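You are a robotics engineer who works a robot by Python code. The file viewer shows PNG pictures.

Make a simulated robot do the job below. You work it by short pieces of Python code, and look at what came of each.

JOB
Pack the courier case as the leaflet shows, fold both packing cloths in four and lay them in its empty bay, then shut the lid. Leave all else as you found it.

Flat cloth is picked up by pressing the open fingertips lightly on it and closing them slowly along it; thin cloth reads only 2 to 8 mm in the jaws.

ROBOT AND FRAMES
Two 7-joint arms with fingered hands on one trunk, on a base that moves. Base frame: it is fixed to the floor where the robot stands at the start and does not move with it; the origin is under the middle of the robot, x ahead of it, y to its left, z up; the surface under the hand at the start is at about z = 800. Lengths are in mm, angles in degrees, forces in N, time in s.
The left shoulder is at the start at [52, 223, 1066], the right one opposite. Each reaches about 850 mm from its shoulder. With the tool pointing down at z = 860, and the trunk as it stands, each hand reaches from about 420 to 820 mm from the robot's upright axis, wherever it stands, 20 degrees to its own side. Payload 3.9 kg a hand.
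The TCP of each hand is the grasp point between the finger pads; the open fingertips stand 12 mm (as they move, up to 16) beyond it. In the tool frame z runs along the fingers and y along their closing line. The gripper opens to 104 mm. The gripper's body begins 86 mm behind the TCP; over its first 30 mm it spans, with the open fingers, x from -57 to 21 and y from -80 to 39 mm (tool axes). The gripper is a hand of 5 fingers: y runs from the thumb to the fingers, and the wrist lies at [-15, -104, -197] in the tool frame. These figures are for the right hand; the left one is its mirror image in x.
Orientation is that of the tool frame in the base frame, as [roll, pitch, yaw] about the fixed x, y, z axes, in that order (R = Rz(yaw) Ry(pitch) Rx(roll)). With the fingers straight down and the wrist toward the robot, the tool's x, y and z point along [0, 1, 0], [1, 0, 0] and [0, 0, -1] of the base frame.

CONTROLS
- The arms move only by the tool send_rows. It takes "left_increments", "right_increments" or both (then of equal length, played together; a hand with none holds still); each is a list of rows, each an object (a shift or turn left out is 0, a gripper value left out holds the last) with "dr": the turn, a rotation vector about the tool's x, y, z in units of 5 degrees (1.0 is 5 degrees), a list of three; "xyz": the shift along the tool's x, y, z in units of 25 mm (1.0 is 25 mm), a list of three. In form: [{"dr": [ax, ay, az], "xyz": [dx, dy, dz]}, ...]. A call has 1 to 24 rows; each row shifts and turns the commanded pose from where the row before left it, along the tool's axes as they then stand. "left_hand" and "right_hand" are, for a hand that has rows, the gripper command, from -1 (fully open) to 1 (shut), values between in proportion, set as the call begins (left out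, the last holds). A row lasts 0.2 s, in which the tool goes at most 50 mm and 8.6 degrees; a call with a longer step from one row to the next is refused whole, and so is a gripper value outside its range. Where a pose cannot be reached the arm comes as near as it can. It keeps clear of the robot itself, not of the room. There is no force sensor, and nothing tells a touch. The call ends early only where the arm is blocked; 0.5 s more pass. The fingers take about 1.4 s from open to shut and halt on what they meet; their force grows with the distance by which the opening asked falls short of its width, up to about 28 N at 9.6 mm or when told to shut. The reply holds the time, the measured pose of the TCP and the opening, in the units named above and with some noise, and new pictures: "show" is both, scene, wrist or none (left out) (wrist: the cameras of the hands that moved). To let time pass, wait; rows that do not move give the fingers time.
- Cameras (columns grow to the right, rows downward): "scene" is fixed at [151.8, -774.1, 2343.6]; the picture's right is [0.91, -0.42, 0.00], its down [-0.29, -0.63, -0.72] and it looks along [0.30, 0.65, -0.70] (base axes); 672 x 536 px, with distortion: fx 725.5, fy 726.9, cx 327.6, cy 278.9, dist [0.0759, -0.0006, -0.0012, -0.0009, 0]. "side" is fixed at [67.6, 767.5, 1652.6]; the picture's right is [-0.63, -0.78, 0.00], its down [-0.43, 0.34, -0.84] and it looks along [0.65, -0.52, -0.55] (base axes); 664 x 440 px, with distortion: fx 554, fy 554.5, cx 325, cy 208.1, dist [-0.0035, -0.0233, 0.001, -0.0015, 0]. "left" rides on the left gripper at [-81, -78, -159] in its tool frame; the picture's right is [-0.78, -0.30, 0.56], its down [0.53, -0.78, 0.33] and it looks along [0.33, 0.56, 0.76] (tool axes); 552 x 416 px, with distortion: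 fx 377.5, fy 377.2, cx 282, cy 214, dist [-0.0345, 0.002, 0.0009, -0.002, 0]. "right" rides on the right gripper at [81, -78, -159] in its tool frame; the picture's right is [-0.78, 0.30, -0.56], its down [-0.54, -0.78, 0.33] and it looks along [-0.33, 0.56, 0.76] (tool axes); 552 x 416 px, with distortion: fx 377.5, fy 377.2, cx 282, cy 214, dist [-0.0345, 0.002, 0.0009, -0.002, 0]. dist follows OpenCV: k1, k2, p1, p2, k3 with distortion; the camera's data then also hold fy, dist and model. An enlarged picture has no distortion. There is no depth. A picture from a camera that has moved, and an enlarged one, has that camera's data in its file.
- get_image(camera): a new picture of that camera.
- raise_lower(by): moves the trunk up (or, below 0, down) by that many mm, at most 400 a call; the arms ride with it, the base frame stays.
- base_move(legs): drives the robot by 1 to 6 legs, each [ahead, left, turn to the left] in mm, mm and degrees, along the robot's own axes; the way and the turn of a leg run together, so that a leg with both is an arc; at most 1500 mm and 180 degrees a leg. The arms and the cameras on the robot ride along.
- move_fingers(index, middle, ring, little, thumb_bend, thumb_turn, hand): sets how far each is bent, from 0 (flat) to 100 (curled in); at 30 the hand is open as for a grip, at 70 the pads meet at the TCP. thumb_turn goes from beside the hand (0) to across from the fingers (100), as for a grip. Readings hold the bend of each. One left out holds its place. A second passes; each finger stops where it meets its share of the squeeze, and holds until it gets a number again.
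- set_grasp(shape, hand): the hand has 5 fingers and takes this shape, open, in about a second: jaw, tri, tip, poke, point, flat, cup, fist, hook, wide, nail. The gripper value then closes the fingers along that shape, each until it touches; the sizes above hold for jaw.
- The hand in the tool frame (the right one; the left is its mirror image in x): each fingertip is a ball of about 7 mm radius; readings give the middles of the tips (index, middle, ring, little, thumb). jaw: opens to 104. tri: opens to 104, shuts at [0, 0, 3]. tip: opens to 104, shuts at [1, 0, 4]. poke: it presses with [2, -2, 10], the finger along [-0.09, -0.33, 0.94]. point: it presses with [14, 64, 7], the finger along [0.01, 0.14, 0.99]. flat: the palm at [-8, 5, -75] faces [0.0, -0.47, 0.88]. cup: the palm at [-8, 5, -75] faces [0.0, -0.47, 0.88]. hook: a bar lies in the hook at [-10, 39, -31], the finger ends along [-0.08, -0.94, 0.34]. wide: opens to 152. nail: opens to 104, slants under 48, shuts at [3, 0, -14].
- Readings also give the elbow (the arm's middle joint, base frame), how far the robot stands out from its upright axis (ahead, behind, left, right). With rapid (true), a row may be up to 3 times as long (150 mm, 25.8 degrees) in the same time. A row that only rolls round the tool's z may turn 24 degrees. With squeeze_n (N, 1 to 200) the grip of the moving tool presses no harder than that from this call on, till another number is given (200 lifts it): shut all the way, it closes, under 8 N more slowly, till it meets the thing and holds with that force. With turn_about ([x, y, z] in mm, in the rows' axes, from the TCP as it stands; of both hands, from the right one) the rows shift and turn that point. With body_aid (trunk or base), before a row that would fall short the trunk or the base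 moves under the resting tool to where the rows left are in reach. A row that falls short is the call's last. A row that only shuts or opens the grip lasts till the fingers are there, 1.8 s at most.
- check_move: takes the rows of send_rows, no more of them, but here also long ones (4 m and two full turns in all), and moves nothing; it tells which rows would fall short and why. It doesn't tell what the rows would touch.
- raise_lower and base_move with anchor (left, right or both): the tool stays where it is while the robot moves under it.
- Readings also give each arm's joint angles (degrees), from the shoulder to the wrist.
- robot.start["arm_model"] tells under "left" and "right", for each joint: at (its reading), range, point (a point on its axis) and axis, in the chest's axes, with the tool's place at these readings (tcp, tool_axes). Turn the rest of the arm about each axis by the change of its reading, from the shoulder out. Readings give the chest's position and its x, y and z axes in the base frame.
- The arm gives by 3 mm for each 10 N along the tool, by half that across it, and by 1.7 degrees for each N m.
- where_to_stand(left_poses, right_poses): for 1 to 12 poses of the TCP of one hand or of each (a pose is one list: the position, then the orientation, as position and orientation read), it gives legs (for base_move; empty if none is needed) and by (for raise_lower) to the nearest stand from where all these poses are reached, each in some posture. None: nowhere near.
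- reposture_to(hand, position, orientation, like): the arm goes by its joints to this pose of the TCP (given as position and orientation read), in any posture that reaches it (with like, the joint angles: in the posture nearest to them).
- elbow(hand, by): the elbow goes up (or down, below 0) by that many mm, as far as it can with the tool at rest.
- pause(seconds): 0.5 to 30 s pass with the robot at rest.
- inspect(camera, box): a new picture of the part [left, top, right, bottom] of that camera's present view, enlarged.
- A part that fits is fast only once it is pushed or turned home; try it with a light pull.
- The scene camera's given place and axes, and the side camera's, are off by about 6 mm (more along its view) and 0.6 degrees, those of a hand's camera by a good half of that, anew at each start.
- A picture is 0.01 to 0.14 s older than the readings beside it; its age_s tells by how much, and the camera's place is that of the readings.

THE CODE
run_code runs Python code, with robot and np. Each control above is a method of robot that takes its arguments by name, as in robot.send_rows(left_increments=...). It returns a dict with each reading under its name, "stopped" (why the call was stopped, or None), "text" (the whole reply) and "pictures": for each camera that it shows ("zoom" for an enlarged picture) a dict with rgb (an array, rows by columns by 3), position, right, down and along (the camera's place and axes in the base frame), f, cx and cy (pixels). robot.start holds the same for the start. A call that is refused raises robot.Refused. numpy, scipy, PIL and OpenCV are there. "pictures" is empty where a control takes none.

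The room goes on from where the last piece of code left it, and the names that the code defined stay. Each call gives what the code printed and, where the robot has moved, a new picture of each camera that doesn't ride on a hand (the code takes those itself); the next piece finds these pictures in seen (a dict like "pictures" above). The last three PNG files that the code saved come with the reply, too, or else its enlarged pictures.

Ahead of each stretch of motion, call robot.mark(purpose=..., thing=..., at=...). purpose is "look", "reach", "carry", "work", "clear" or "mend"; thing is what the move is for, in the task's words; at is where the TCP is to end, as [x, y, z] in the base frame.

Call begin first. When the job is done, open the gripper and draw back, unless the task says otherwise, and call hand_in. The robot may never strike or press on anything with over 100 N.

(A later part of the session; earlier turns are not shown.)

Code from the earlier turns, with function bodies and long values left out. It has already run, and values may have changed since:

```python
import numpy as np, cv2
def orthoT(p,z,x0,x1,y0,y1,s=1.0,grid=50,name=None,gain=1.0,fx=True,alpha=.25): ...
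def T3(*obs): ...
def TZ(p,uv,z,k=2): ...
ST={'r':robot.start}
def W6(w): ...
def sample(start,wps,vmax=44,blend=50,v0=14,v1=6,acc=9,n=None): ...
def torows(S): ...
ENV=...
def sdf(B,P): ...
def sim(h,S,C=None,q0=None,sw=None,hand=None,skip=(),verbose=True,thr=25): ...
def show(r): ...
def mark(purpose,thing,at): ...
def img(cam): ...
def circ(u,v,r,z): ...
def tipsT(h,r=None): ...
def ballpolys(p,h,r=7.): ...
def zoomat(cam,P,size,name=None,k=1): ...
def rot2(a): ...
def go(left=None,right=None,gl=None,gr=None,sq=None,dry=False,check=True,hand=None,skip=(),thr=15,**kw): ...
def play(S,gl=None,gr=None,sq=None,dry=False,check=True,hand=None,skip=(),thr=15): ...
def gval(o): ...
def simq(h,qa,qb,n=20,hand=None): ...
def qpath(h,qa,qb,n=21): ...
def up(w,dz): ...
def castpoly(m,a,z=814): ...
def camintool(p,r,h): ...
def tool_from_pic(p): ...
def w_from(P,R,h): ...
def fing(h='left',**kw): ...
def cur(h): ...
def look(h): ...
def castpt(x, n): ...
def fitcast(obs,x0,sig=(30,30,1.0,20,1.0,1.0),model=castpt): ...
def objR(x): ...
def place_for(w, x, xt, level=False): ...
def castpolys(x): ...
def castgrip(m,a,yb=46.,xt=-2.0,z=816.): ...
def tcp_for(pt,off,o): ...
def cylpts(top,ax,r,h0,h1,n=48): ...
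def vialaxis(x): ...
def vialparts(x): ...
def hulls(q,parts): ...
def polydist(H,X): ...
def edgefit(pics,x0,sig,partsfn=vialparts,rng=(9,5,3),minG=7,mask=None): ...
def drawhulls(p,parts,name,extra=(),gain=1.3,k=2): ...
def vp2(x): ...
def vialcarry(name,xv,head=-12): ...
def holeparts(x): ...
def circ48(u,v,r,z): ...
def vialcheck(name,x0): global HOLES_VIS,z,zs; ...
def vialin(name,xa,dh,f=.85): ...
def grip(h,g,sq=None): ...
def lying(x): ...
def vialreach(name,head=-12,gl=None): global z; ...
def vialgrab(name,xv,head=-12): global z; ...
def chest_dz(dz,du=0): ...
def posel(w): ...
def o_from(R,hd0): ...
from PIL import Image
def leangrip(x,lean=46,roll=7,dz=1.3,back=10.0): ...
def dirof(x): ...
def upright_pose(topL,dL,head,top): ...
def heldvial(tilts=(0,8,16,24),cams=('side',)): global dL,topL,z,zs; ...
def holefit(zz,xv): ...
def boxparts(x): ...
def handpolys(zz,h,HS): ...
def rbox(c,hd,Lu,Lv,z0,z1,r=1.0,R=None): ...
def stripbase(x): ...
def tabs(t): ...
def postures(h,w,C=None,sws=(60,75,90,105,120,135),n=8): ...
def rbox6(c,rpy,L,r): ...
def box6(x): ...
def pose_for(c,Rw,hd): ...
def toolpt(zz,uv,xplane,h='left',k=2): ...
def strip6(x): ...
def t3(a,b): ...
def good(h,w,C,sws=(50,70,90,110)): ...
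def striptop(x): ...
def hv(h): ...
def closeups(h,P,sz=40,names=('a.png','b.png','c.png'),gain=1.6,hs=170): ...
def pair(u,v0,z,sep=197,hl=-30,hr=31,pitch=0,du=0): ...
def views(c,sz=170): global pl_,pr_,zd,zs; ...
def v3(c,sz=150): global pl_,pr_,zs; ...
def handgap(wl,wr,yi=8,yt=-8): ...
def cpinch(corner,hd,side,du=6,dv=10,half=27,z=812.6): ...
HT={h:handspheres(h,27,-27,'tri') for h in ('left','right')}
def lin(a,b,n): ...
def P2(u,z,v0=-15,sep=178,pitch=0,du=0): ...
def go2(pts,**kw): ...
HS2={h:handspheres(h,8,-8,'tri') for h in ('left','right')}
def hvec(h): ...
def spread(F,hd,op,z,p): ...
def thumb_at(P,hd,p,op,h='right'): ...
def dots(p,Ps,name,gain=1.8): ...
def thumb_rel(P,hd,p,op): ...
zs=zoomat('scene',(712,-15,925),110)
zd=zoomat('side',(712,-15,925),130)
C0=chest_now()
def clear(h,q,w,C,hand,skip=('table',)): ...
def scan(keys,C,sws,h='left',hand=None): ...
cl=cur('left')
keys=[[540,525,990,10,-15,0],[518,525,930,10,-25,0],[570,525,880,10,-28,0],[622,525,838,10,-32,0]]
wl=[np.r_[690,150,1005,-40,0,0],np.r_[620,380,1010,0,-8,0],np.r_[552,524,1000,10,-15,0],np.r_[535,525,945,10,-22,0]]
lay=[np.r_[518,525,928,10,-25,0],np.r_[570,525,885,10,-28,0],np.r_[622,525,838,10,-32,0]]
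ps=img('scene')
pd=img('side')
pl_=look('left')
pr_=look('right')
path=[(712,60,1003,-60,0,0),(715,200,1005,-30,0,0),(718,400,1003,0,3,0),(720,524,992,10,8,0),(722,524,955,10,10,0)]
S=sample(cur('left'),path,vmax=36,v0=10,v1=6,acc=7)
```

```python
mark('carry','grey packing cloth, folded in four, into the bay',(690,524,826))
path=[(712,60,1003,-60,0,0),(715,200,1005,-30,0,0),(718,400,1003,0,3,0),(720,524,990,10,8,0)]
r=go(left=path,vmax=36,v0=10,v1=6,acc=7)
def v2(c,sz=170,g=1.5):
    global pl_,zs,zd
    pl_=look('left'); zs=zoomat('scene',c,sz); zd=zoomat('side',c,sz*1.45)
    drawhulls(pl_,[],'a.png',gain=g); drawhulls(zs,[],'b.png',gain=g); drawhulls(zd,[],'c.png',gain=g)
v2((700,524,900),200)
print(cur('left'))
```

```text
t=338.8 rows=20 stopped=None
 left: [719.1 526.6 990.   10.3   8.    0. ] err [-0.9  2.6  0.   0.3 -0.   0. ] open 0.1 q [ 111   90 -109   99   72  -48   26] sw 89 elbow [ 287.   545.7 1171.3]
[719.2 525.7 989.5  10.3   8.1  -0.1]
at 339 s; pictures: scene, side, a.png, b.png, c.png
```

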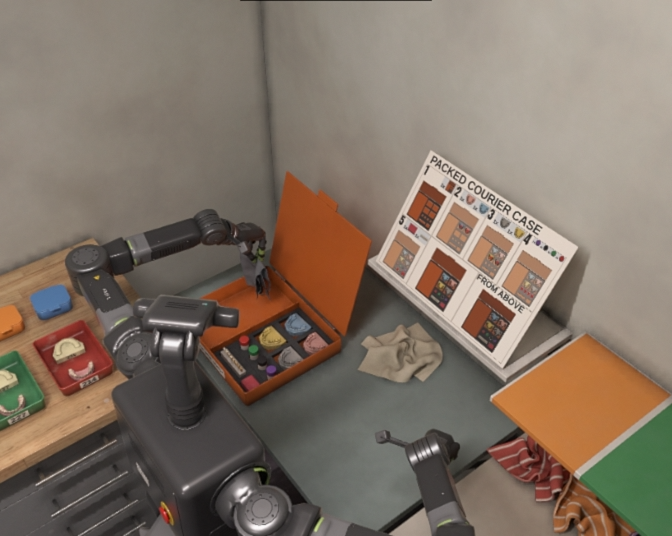

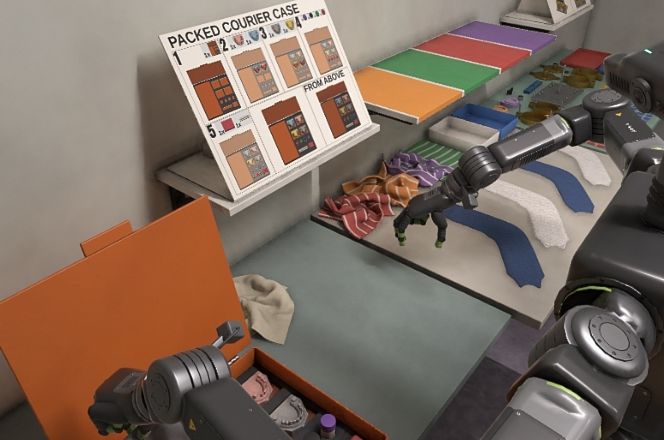

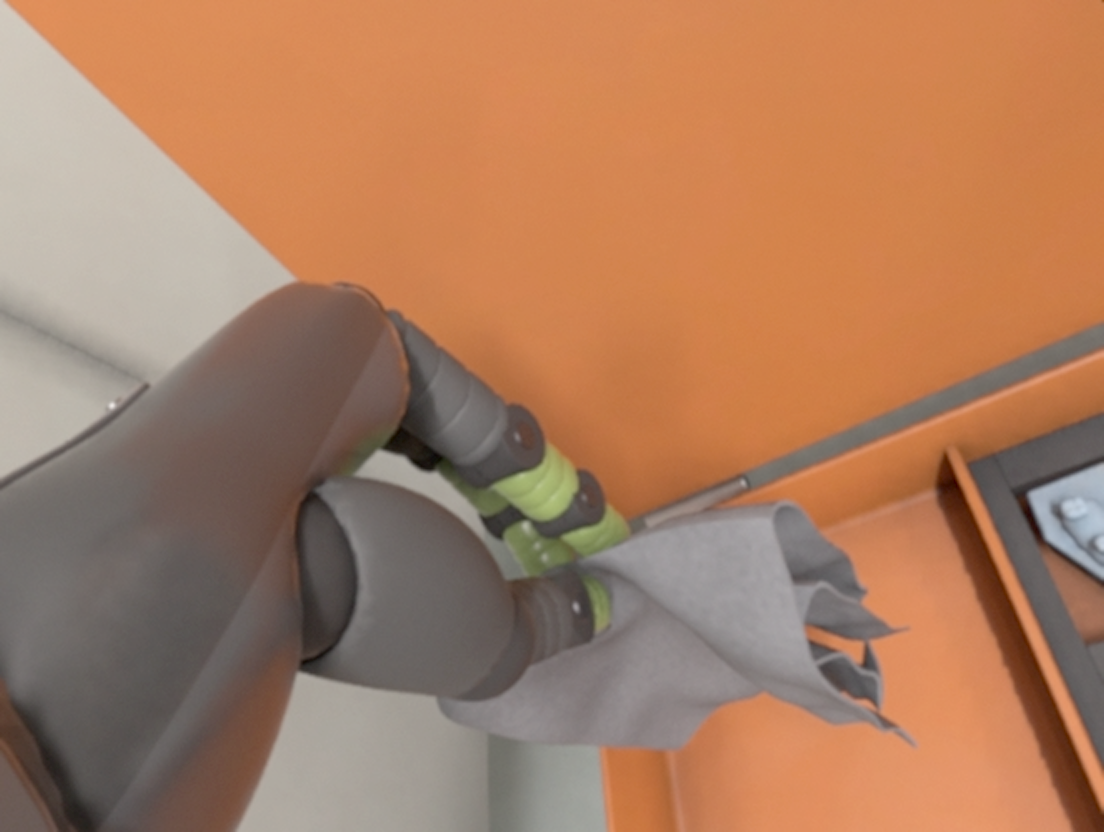

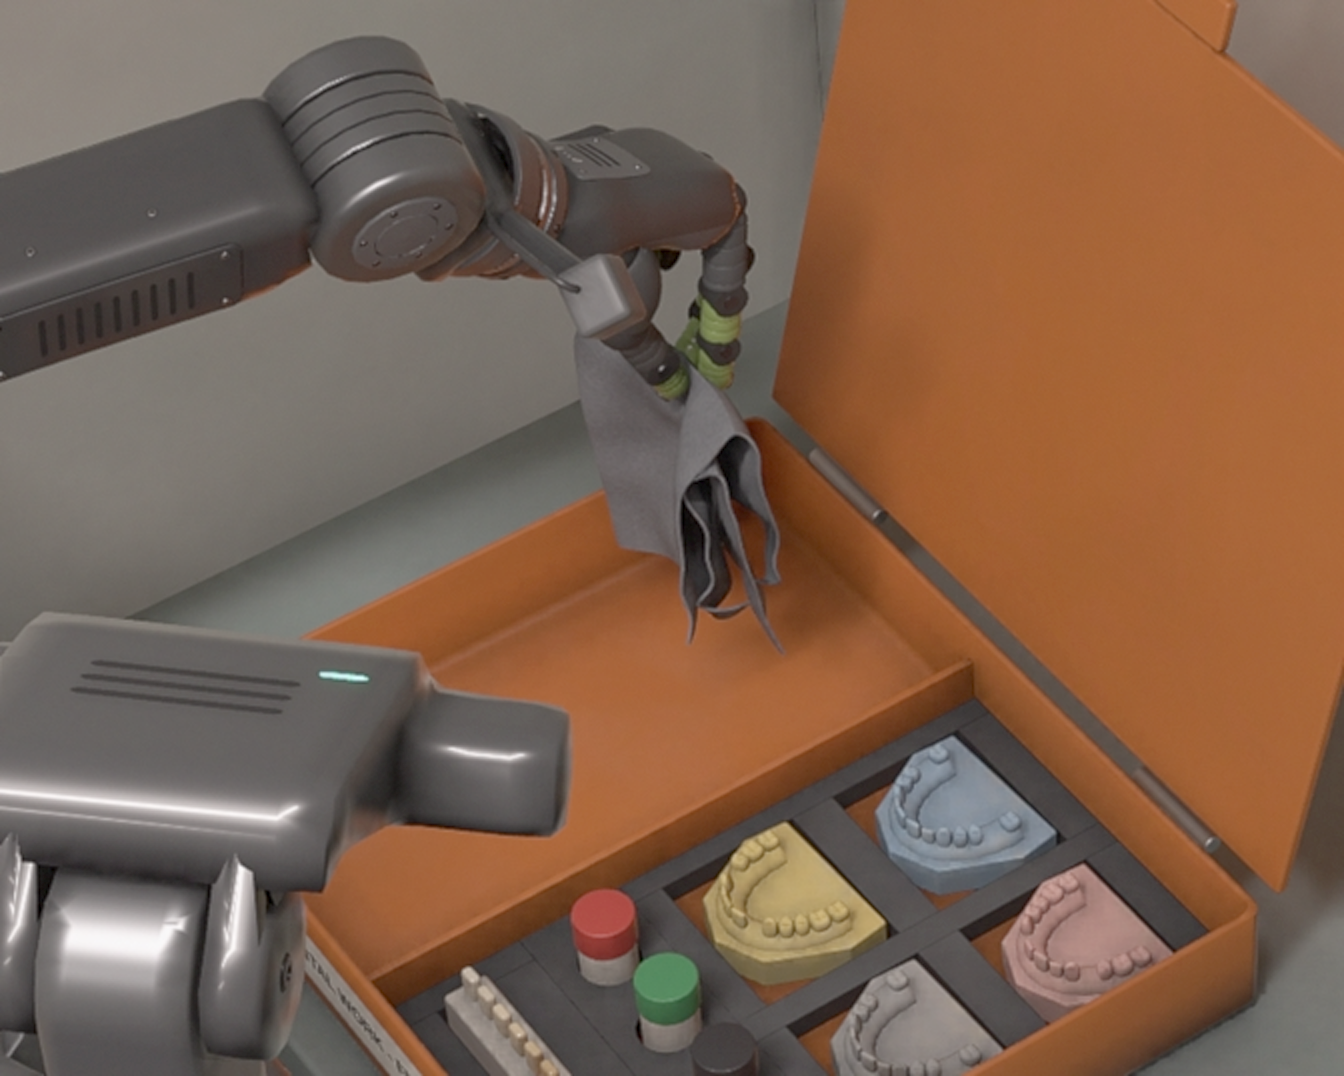

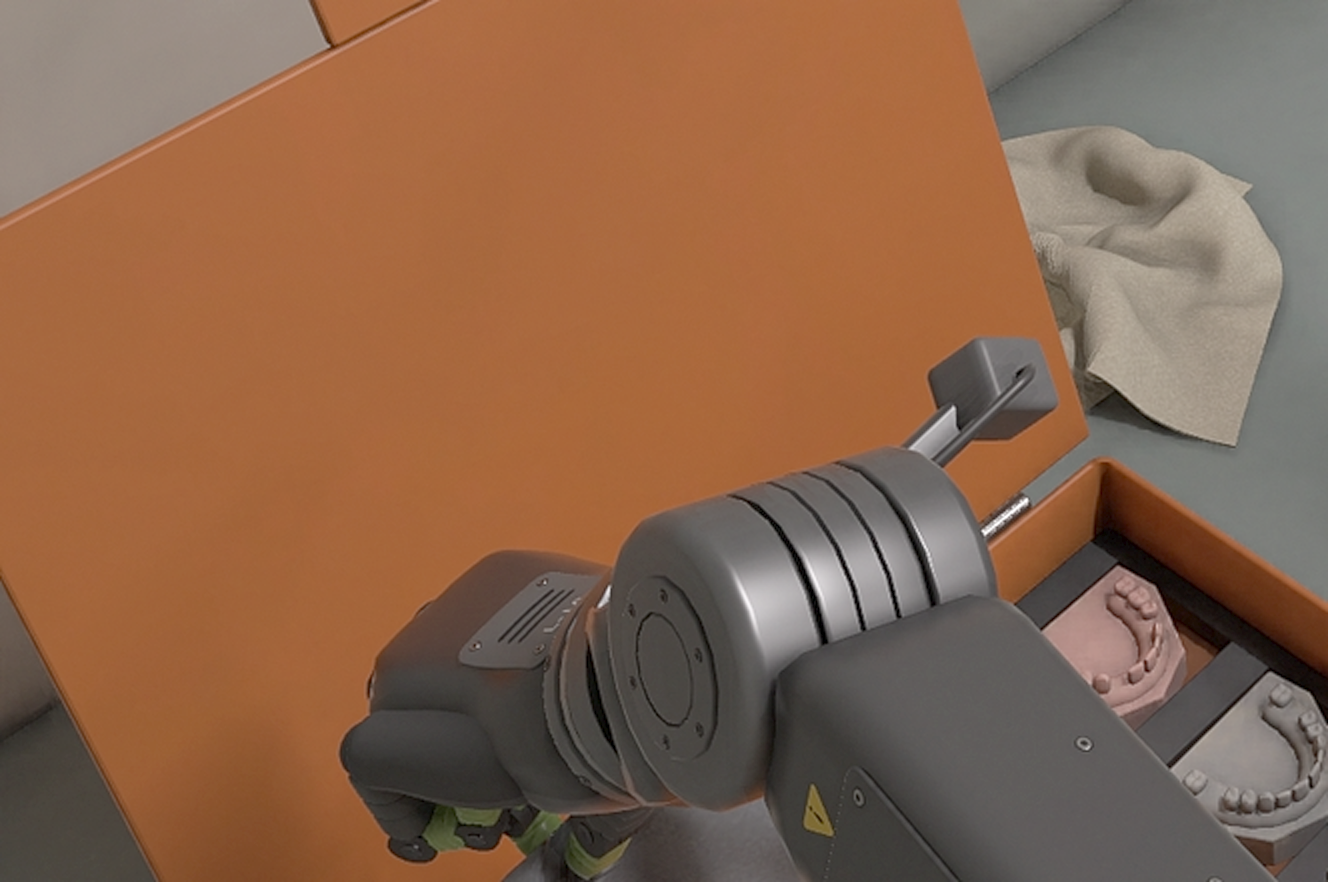

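```python
for a,b in [((914,744),(690,642)),((908,630),(781,652)),((864,595),(778,580)),((680,748),(620,546)),((785,503),(738,436)),((440,708),(578,338))]:
    print(T3((pl_,a,2),(zs,b,2)))
```

```text
(array([680.1, 480. , 887.7]), [[-0.1, 1.1], [0.7, -0.2]])
(array([720.8, 475.7, 860.4]), [[0.2, 1.2], [0.8, -0.4]])
(array([722.8, 477.7, 900.1]), [[0.1, 0.3], [0.2, -0.1]])
(array([701.3, 571. , 859.8]), [[-0.6, 1.8], [1.6, -0.1]])
(array([ 703.4,  464.2, 1005.2]), [[1.8, 3.9], [1.4, -1.5]])
(array([708.7, 605.3, 953.4]), [[1.7, -0.3], [-0.7, -1.1]])
at 339 s; pictures: none, as the robot has not moved
```

```python
HSs,N=HS2['left']
def hclear(w,hand=HS2['left'],names=('cback','lid','cleft','cdiv','cfront','table')):
    P,R=W6(np.array(w,float)); X=hand[0][:,:3]@R.T+P; out={}
    for n in names:
        d=sdf(ENV[n],X)-hand[0][:,3]; j=d.argmin(); out[n]=(round(float(d[j]),1),hand[1][j])
    return out
for p in (-20,-10,0,10,20):
    for u in (735,750,765):
        c=hclear((u,524,830,10,p,0)); print(p,u,c['cback'],c['lid'],c['cleft'])
print(np.array(ST['r']['left_fingertips']))
print(ST['r']['text'][:1500])
```

```text
-20 735 (6.3, 'middle') (10.6, 'middle') (21.9, 'curled')
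-20 750 (-8.7, 'middle') (-3.9, 'middle') (21.9, 'curled')
-20 765 (-9.0, 'index') (-16.0, 'palm') (22.1, 'curled')
-10 735 (10.0, 'middle') (21.0, 'middle') (25.2, 'curled')
-10 750 (-5.0, 'middle') (6.5, 'middle') (25.2, 'curled')
-10 765 (-7.9, 'middle') (-8.0, 'middle') (25.2, 'curled')
0 735 (15.8, 'middle') (25.7, 'middle') (29.1, 'curled')
0 750 (2.3, 'middle') (10.7, 'middle') (29.1, 'curled')
0 765 (-9.1, 'middle') (-4.0, 'middle') (29.1, 'curled')
10 735 (23.5, 'middle') (32.4, 'middle') (31.7, 'curled')
10 750 (9.8, 'middle') (17.8, 'middle') (31.7, 'curled')
10 765 (-5.2, 'middle') (3.3, 'middle') (31.7, 'curled')
20 735 (29.8, 'middle') (40.3, 'middle') (32.7, 'curled')
20 750 (15.0, 'middle') (25.3, 'middle') (32.7, 'curled')
20 765 (0.8, 'middle') (10.3, 'middle') (32.7, 'curled')
[[ -8.8   3.    3.5]
 [  8.2   5.7   4. ]
 [ 25.7  -4.3 -66.1]
 [ 36.9  -5.5 -71.6]
 [  2.9 -10.5   4.1]]
time_s: 338.8
left_position: [593.9, 664.6, 990.0]
left_orientation: [172.0, 0.0, 112.3]
left_opening: 0.1
left_shape: tri
left_bend: [70.0, 70.0, 100.0, 100.0, 70.0, 100.0]
left_fingertips: [[-8.8, 3.0, 3.5], [8.2, 5.7, 4.0], [25.7, -4.3, -66.1], [36.9, -5.5, -71.6], [2.9, -10.5, 4.1]]
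left_joint angles: [111.3, 89.7, -109.3, 98.8, 71.8, -47.7, 26.2]
left_elbow: [167.3, 593.5, 1171.3]
right_position: [727.0, -53.4, 897.0]
right_orientation: [-179.9, 0.1, 130.1]
right_opening: 66.5
right_shape: tri
right_bend: [45.0, 45.0, 95.0, 96.0, 45.0, 99.0]
right_fingertips: [[9.0, 40.1, 4.5], [-8.7, 40.3, 3.9], [-25.6, -7.5, -54.9], [-35.8, -7.4, -61.7], [-0.5, -40.6, 3.2]]
right_joint angles: [96.7, 60.0, -110.7, 118.1, 57.8, -44.4, 44.6]
right_elbow: [544.0, -401.5, 1179.8]
left joints allow a turn about the tool's z of: [160.0, -170.0]
trunk travel left (down, up): [-288.0, 103.0]
robot x, y, heading: [240.5, 40.7, 12.2]
stands out: [526.0, 374.0, 606.0, 569.0]
chest position: [223.8, 39.7, 1173.4]
chest axes: [[0.9766, 0.2112, -0.0402], [-0.2114, 0.9774, -0.001], [0.0391, 0.0094, 0.9992]]
at 339 s; pictures: none, as the robot has not moved
```

```python
path=[(640,524,975,8,0,0),(612,524,945,8,-5,0),(635,524,915,8,-8,0),(675,524,896,8,-8,0)]
path2=[(705,524,875,6,-6,0),(742,524,835,5,0,0)]
go(left=path+path2,dry=True,hand={'left':HS2['left']},thr=40,vmax=20,v0=10,v1=6,acc=7)
S=sample(cur('left'),path+path2,vmax=20,v0=10,v1=6,acc=7)
for sw in (100,89,80,70):
    Q=sim('left',S,sw=(89,sw),hand=HS2['left'],thr=40,skip=('table','cdiv','cleft'))
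    print(np.round(Q[::4]).astype(int))
print(robot.start['arm_model']['left'])
```

```text
left n=16 margin(-83, 'j3', 15) fails[] q_end [ 221  106 -230   80   72  -41   11] {'lid/middle': (18.2, 16), 'cback/index': (17.5, 16), 'cback/middle': (10.7, 16), 'table/index': (23.3, 16), 'table/thumb': (24.8, 16), 'table/middle': (22.8, 16), 'lid/index': (26.4, 16), 'lid/curled': (29.4, 16), 'cback/curled': (25.3, 16), 'cleft/curled': (32.6, 16), 'lid/palm': (36.0, 16)}
every row is in reach
left fingertips at the last pose, as now bent (base frame): [[623.0, 657.0, 830.0], [621.0, 674.0, 830.0], [606.0, 688.0, 900.0], [602.0, 699.0, 905.0], [607.0, 665.0, 830.0]]
left n=16 margin(37, 'j3', 0) fails[] q_end [ 67  77 -84  80  78 -34  14] {'lid/middle': (18.2, 16), 'cback/index': (17.5, 16), 'cback/middle': (10.7, 16), 'lid/index': (26.4, 16), 'lid/curled': (29.4, 16), 'cback/curled': (25.3, 16), 'lid/palm': (36.0, 16)}
[[ 112   90 -110   98   72  -47   26]
 [  76   98  -76  105   80  -51   20]
 [  86   95  -92  102   80  -53   18]
 [  76   83  -87   89   80  -47   16]
 [  67   77  -84   80   78  -34   14]]
left n=16 margin(-84, 'j3', 16) fails[] q_end [ 222  106 -231   80   72  -41   11] {'lid/middle': (18.2, 16), 'cback/index': (17.5, 16), 'cback/middle': (10.7, 16), 'lid/index': (26.4, 16), 'lid/curled': (29.4, 16), 'cback/curled': (25.3, 16), 'lid/palm': (36.0, 16)}
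[[ 112   90 -110   98   72  -47   26]
 [  91   98  -89  105   78  -53   19]
 [ 123   97 -126  102   77  -57   17]
 [ 218   99 -223   89   76  -53   14]
 [ 222  106 -231   80   72  -41   11]]
left n=16 margin(-66, 'j3', 16) fails[] q_end [ 210  110 -213   80   68  -47    9] {'lid/middle': (18.2, 16), 'cback/index': (17.5, 16), 'cback/middle': (10.7, 16), 'lid/index': (26.4, 16), 'lid/curled': (29.4, 16), 'cback/curled': (25.3, 16), 'lid/palm': (36.0, 16)}
[[ 112   90 -110   98   72  -47   26]
 [ 103   98 -100  105   77  -55   19]
 [ 141   99 -140  102   75  -61   16]
 [ 205  103 -205   89   72  -57   13]
 [ 210  110 -213   80   68  -47    9]]
left n=16 margin(-52, 'j3', 15) fails[] q_end [ 203  116 -198   80   63  -53    5] {'lid/middle': (18.2, 16), 'cback/index': (17.5, 16), 'cback/middle': (10.7, 16), 'trays/elbow': (35.6, 16), 'lid/index': (26.4, 16), 'lid/curled': (29.4, 16), 'cback/curled': (25.3, 16), 'lid/palm': (36.0, 16)}
[[ 112   90 -110   98   72  -47   26]
 [ 116   98 -111  105   76  -57   18]
 [ 153  102 -149  102   73  -65   15]
 [ 198  108 -194   89   68  -62   10]
 [ 203  116 -198   80   63  -53    5]]
{'at': [82.12, 87.3, -9.93, 117.12, 100.82, -114.73, 30.56], 'range': [[-66.0, 170.0], [-23.0, 147.0], [-147.0, 147.0], [2.0, 144.0], [-164.0, 164.0], [-115.0, 115.0], [-172.0, 172.0]], 'point': [[39.3, 151.2, 0.9], [39.2, 220.7, 1.0], [43.8, 318.8, 0.6], [60.5, 547.7, 18.7], [88.3, 520.5, 109.5], [139.8, 425.0, 284.2], [179.0, 425.1, 245.6]], 'axis': [[0.0003, -1.0, -0.0022], [0.1365, -0.0021, 0.9906], [-0.0463, -0.9989, 0.0042], [0.9512, -0.0454, -0.3052], [-0.2504, 0.4644, -0.8495], [-0.3557, -0.8602, -0.3654], [-0.7132, -0.0029, 0.701]], 'slides': [False, False, False, False, False, False, False], 'tcp': [272.3, 410.7, 104.5], 'tool_axes': [[-0.0009, 1.0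, 0.0033], [0.989, 0.0004, 0.1477], [0.1477, 0.0034, -0.989]]}
at 339 s; pictures: scene, side
```

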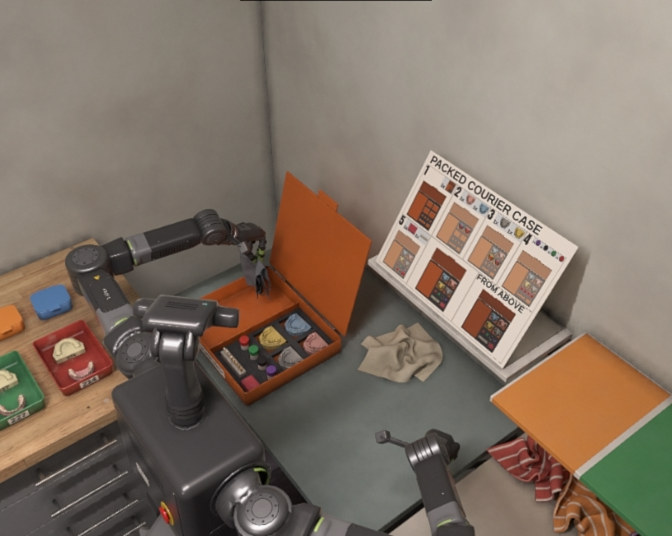

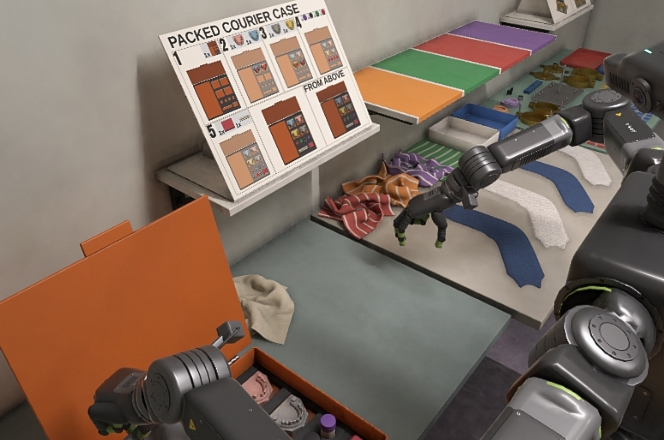

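```python
path=[(640,524,972,8,0,0),(606,524,945,8,-5,0),(630,524,917,8,-8,0),(682,524,892,8,-8,0)]
r=go(left=path,vmax=22,v0=10,v1=6,acc=7,blend=25)
v2((660,524,870),170)
print(cur('left'))
```

```text
t=342.7 rows=11 stopped=None
 left: [681.4 522.5 891.6   7.8  -8.2   0. ] err [-0.6 -1.5 -0.4 -0.2 -0.2  0. ] open 0.1 q [ 106   85 -118   92   81  -48   19] sw 99 elbow [ 311.5  542.6 1174.2]
[682.1 522.8 891.7   7.7  -8.1   0.1]
at 343 s; pictures: scene, side, a.png, b.png, c.png
```

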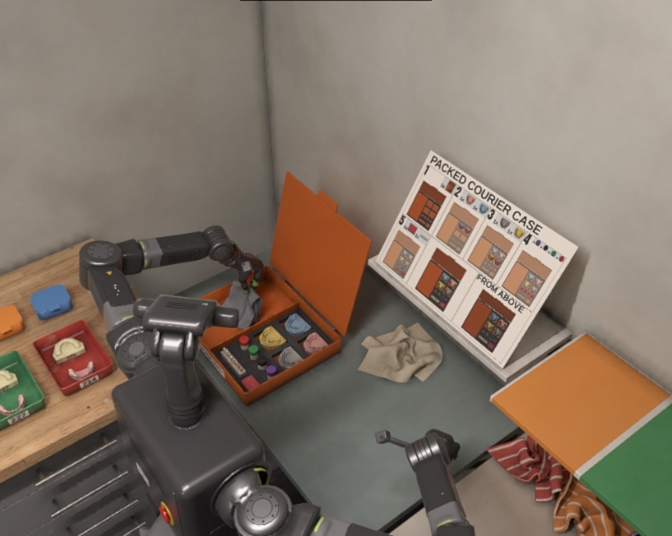

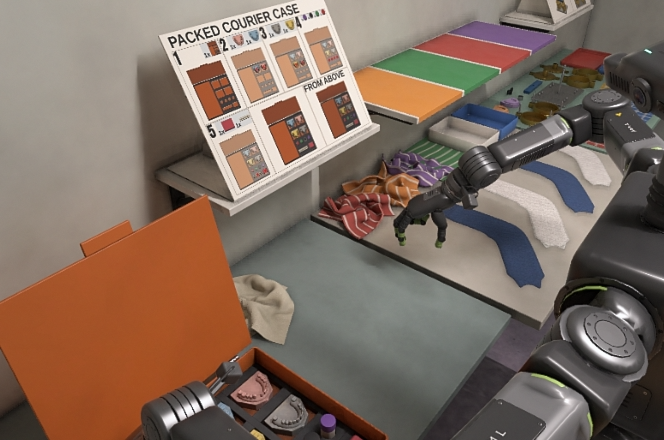

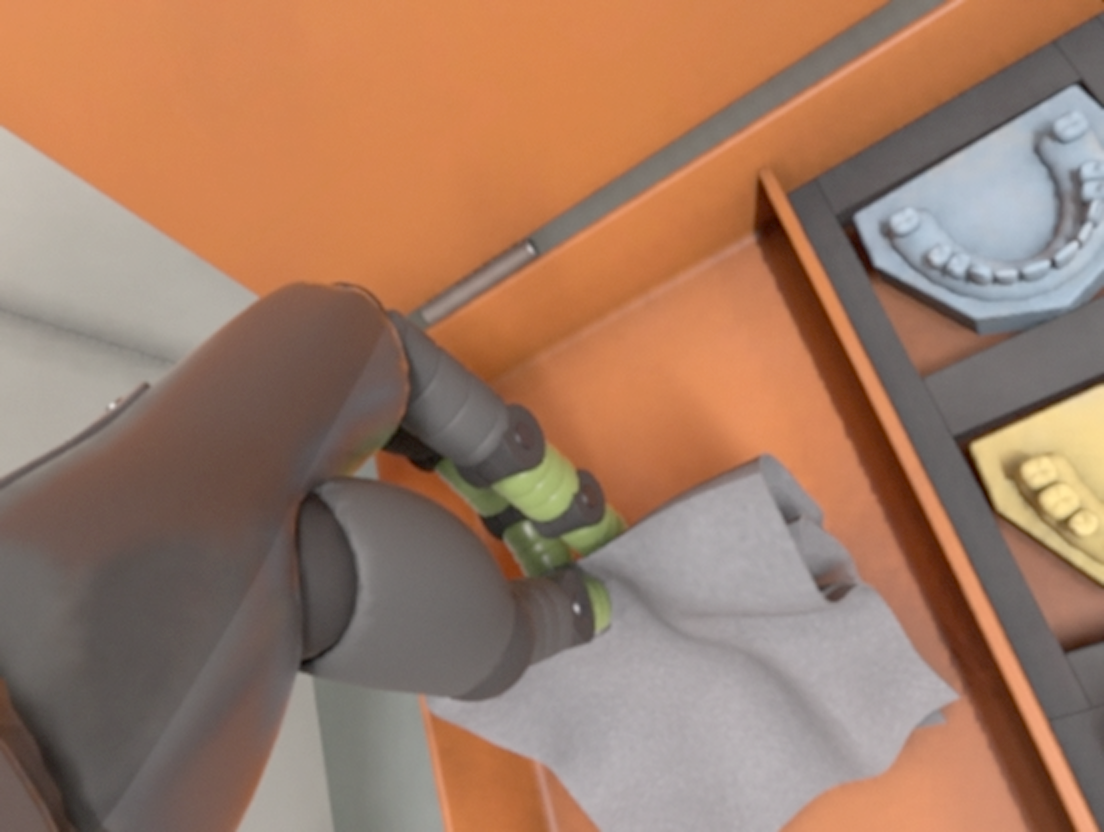

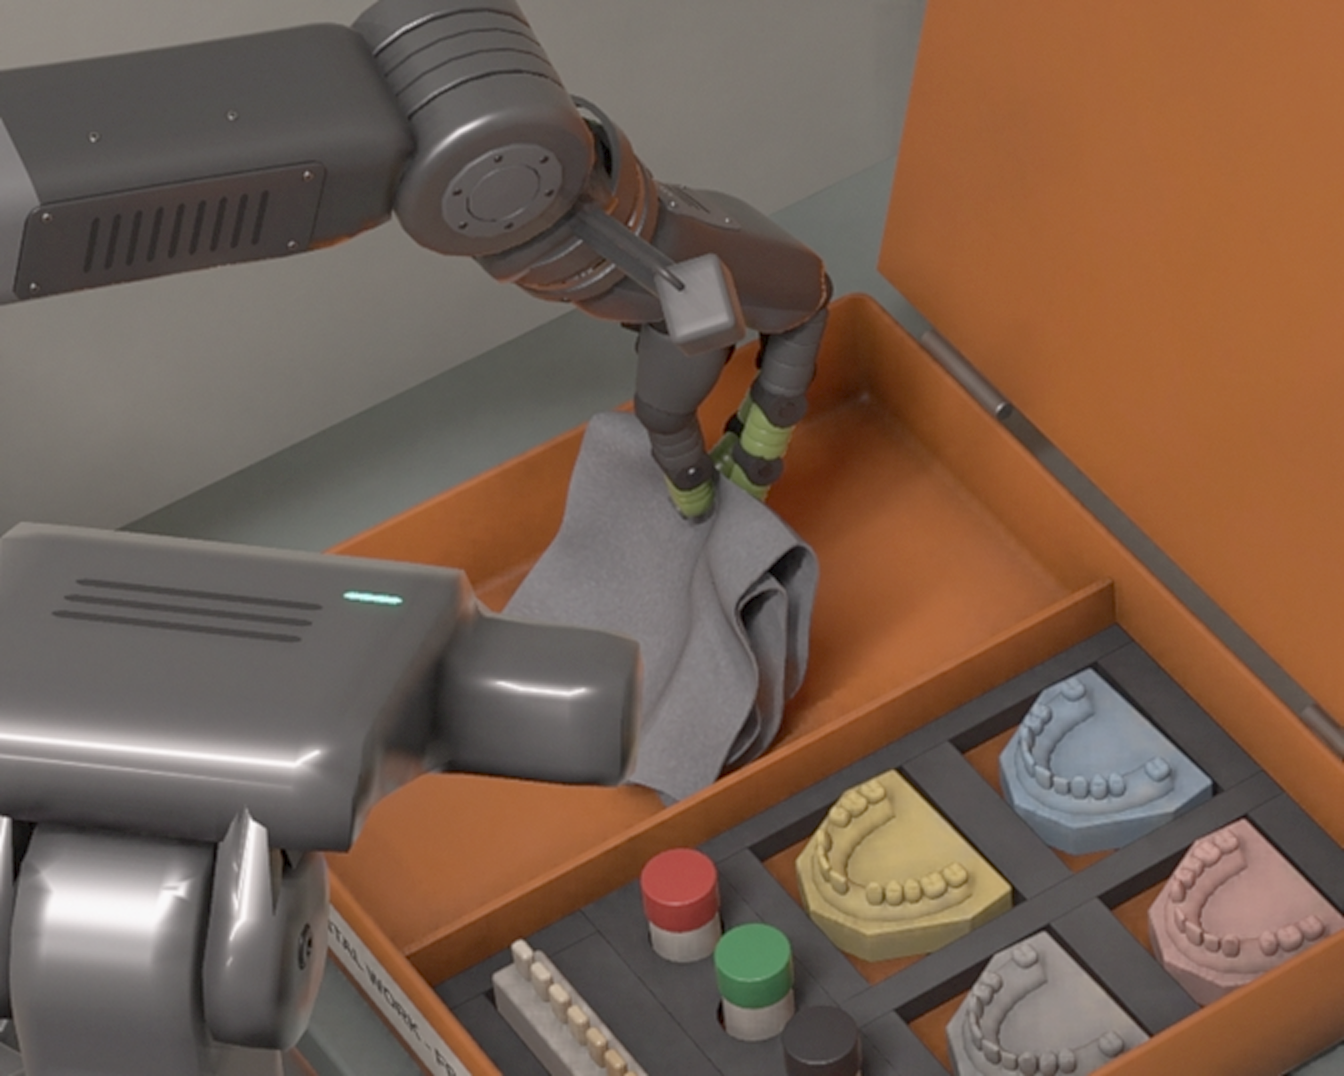

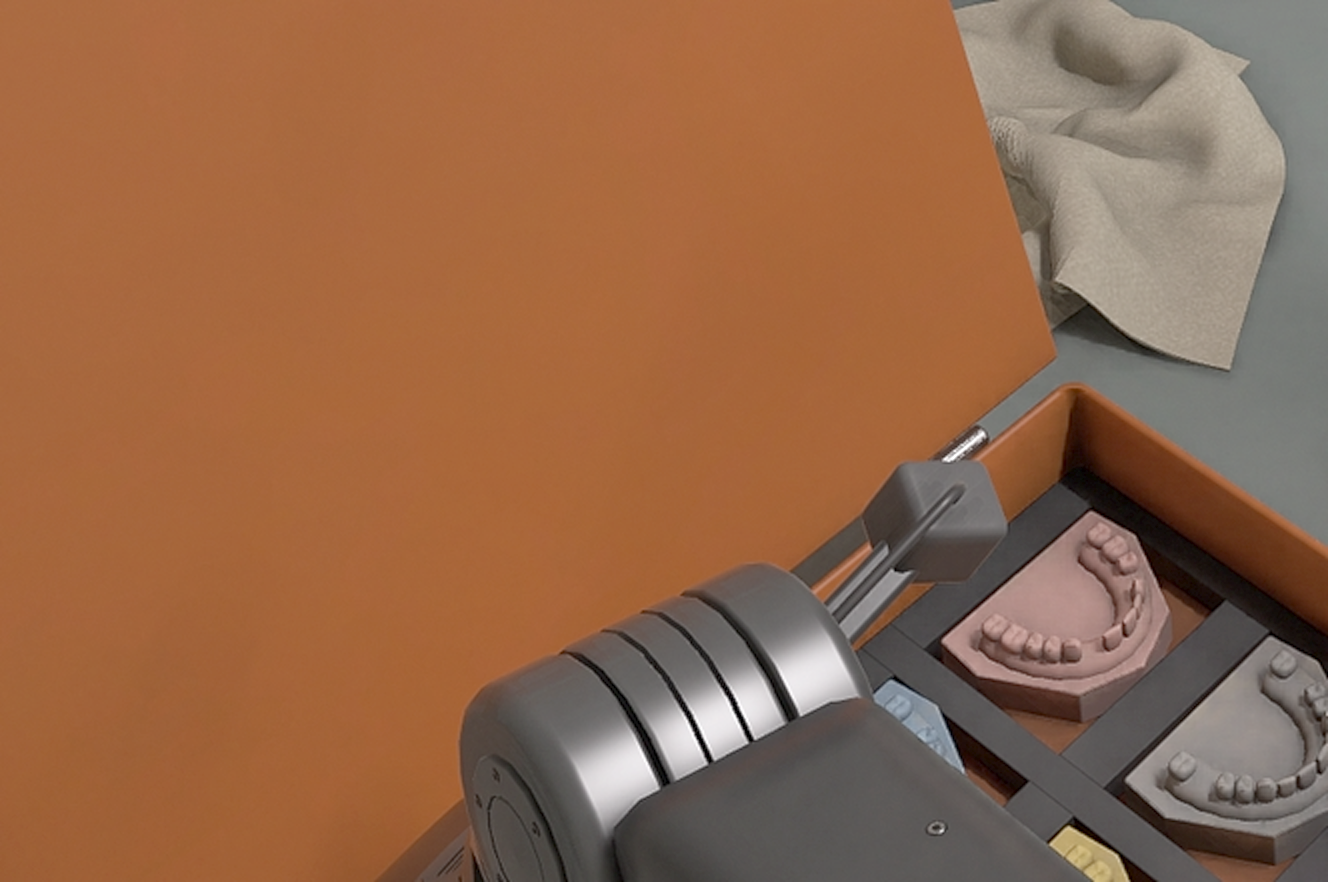

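```python
for a,b in [((428,700),(597,416)),((765,458),(803,545))]:
    print(T3((pl_,a,2),(zs,b,2)))
print(TZ(pl_,np.array((958,696))/2,812),TZ(pl_,np.array((944,718))/2,808),TZ(pl_,np.array((780,830))/2,812),TZ(pl_,np.array((598,830))/2,820))
orthoT(pl_,810,500,830,400,640,s=3,name='a.png',gain=1.4)
```

```text
(array([663.6, 577.7, 891.5]), [[0.2, -0.1], [-0.1, -0.1]])
(array([682. , 465.4, 905.4]), [[0.5, 2.9], [1.6, -0.7]])
[809.8 580.4 812. ] [809.5 587.7 808. ] [803.5 635.8 812. ] [825.8 684.8 820. ]
at 343 s; pictures: a.png
```

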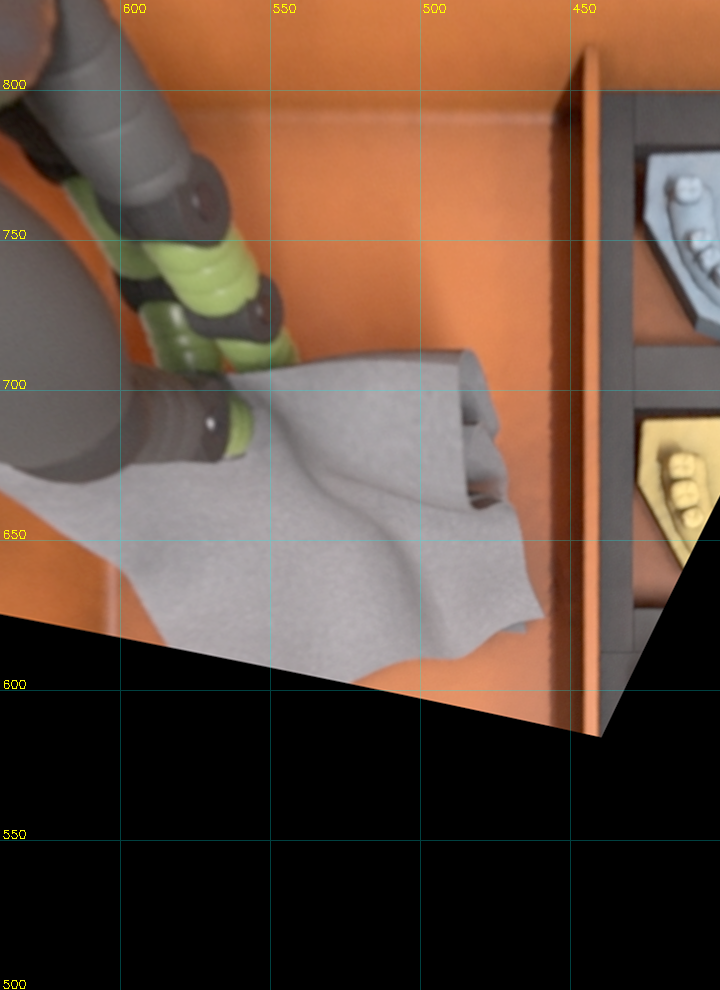

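```python
path=[(716,523,868,1,-5,0),(744,523,829,-3,0,0)]
print(hclear(path[-1]))
r=go(left=path,vmax=16,v0=10,v1=5,acc=6,blend=25)
v2((700,524,850),130)
print(cur('left'))
orthoT(pl_,815,560,830,400,640,s=3,name='c.png',gain=1.4)
```

```text
{'cback': (4.4, 'middle'), 'lid': (13.8, 'middle'), 'cleft': (31.9, 'curled'), 'cdiv': (64.8, 'index'), 'cfront': (164.8, 'wrist'), 'table': (16.8, 'middle')}
t=344.6 rows=7 stopped=None
 left: [744.2 522.4 828.5  -3.    0.1  -0.2] err [ 0.2 -0.6 -0.5  0.   0.1 -0.2] open 0.1 q [  96   74 -122   77  101  -25   -5] sw 113 elbow [ 371.2  525.4 1168.7]
[745.3 521.8 829.6  -3.    0.2  -0.1]
at 345 s; pictures: scene, side, a.png, b.png, c.png
```

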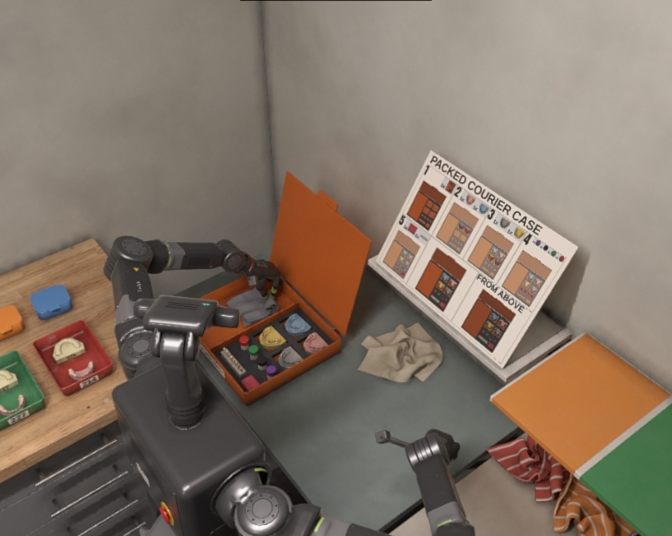

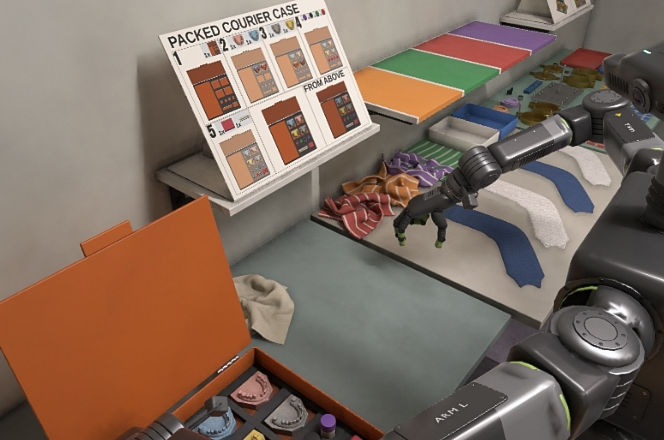

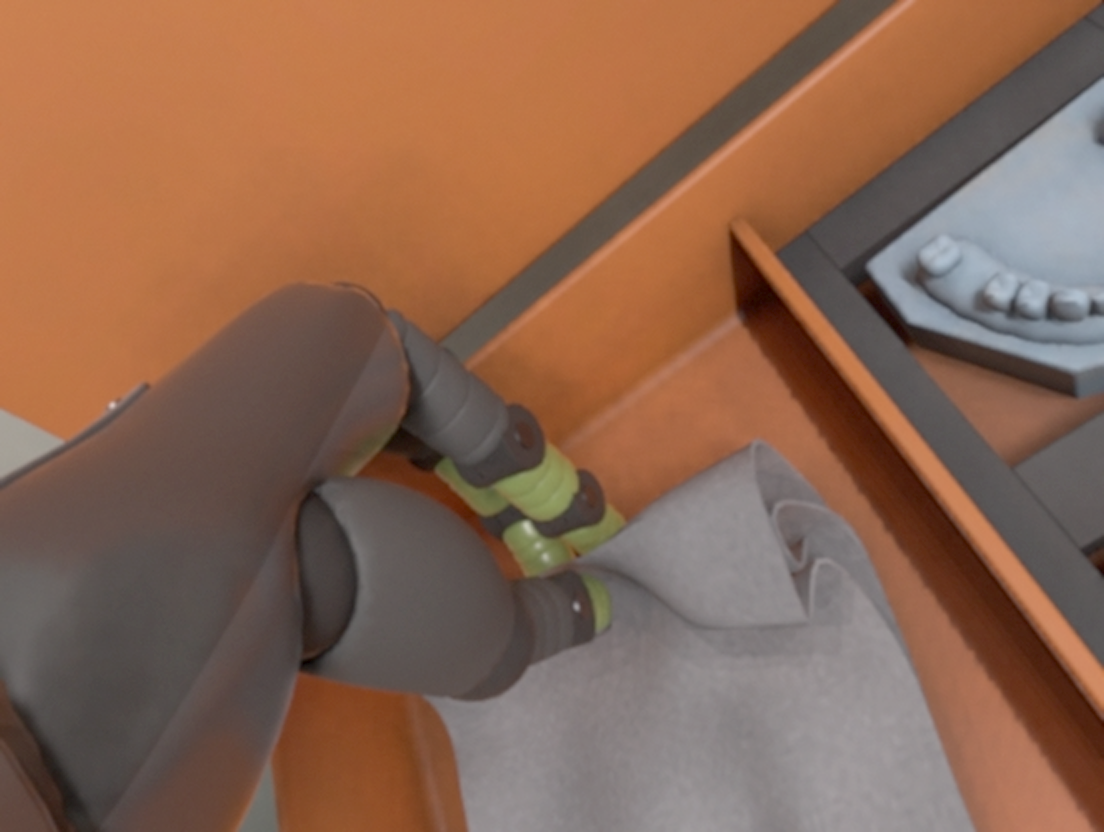

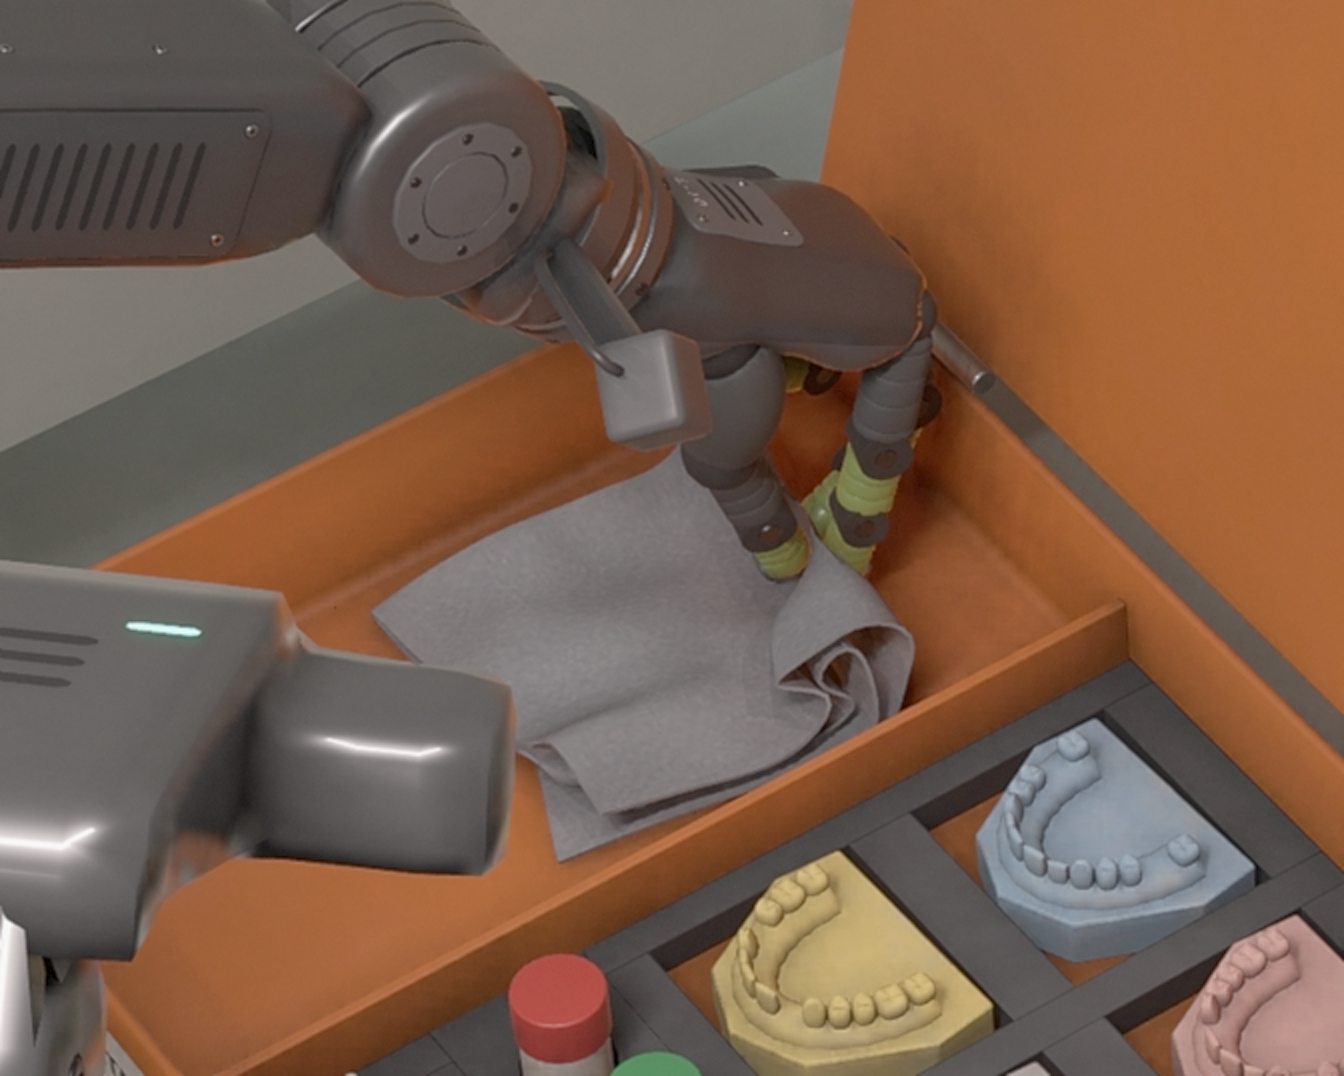

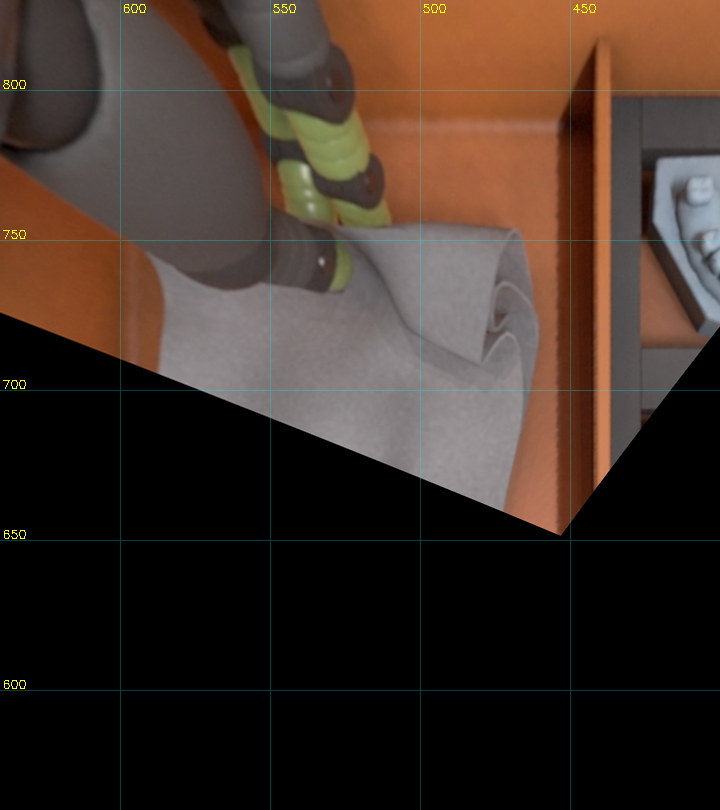

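```python
orthoT(zs,810,480,830,400,640,s=3,name='a.png',gain=1.4)
for w in [(750,522,842,-3,0,0),(753,522,846,-3,0,0),(756,522,850,-3,0,0),(756,522,862,-3,0,0),(752,522,846,-3,-5,0)]:
    print(w,hclear(w,names=('cback','lid')),hclear(w,HT['left'],names=('cback','lid')))
```

```text
(750, 522, 842, -3, 0, 0) {'cback': (5.1, 'middle'), 'lid': (10.8, 'middle')} {'cback': (-6.2, 'middle'), 'lid': (-1.7, 'middle')}
(753, 522, 846, -3, 0, 0) {'cback': (5.7, 'middle'), 'lid': (8.9, 'middle')} {'cback': (-7.4, 'middle'), 'lid': (-3.5, 'middle')}
(756, 522, 850, -3, 0, 0) {'cback': (6.2, 'middle'), 'lid': (7.1, 'middle')} {'cback': (-3.4, 'middle'), 'lid': (-5.4, 'middle')}
(756, 522, 862, -3, 0, 0) {'cback': (12.2, 'middle'), 'lid': (10.2, 'middle')} {'cback': (2.7, 'middle'), 'lid': (-2.3, 'middle')}
(752, 522, 846, -3, -5, 0) {'cback': (3.1, 'middle'), 'lid': (6.5, 'middle')} {'cback': (-8.9, 'middle'), 'lid': (-6.5, 'middle')}
at 345 s; pictures: a.png
```

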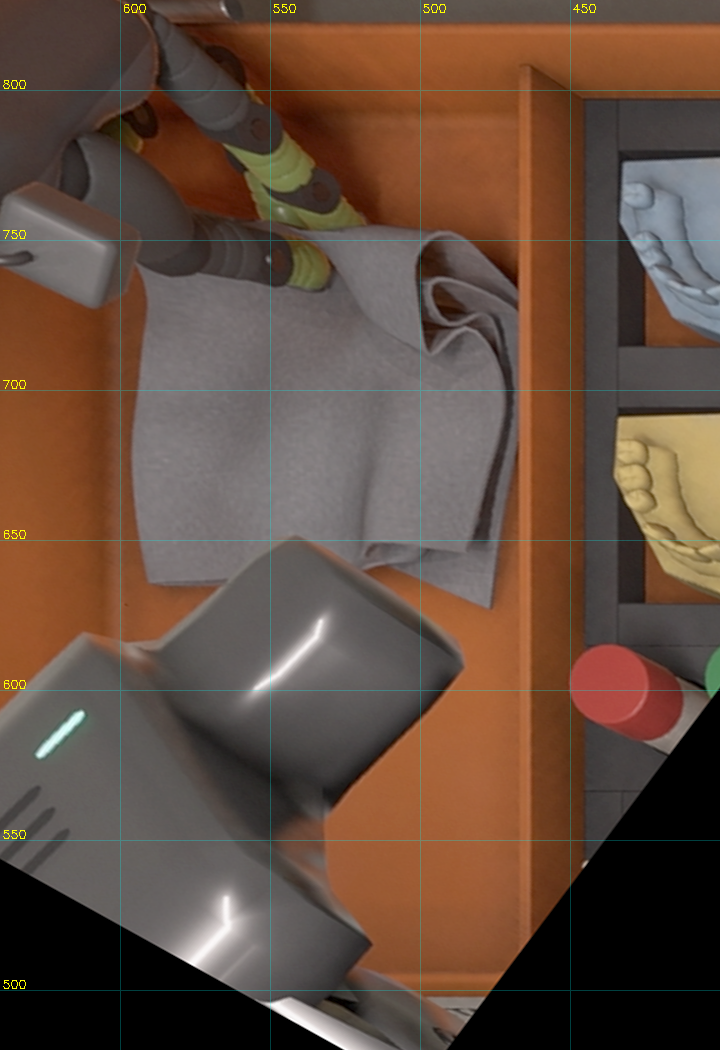

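```python
r=go(left=[(752,522,845,-3,0,0)],vmax=10,v0=8,v1=6,acc=6)
mark('clear','grey packing cloth',(735,515,915))
r=go(left=[(752,522,858,-3,0,0),(748,520,880,-3,0,0),(730,515,915,-3,0,0)],gl=gval(22),vmax=24,v0=4,v1=10,acc=7,blend=15)
v2((700,524,830),120)
print(cur('left'))
orthoT(pl_,812,560,830,400,640,s=3,name='c.png',gain=1.4)
```

```text
t=345.6 rows=2 stopped=None
 left: [750.4 521.7 845.   -3.   -0.3   0.1] err [-1.6 -0.3  0.   0.  -0.3  0.1] open 0.1 q [  97   74 -121   77  100  -28   -4] sw 111 elbow [ 371.3  525.3 1174. ]
t=347.0 rows=5 stopped=None
 left: [729.7 514.9 915.   -3.    0.1   0. ] err [-0.3 -0.1  0.   0.   0.1  0. ] open 22.5 q [ 106   82 -116   87   92  -40    2] sw 100 elbow [ 330.8  535.6 1180.6]
[730.8 516.  915.3  -2.9   0.2  -0.1]
at 347 s; pictures: scene, side, a.png, b.png, c.png
```

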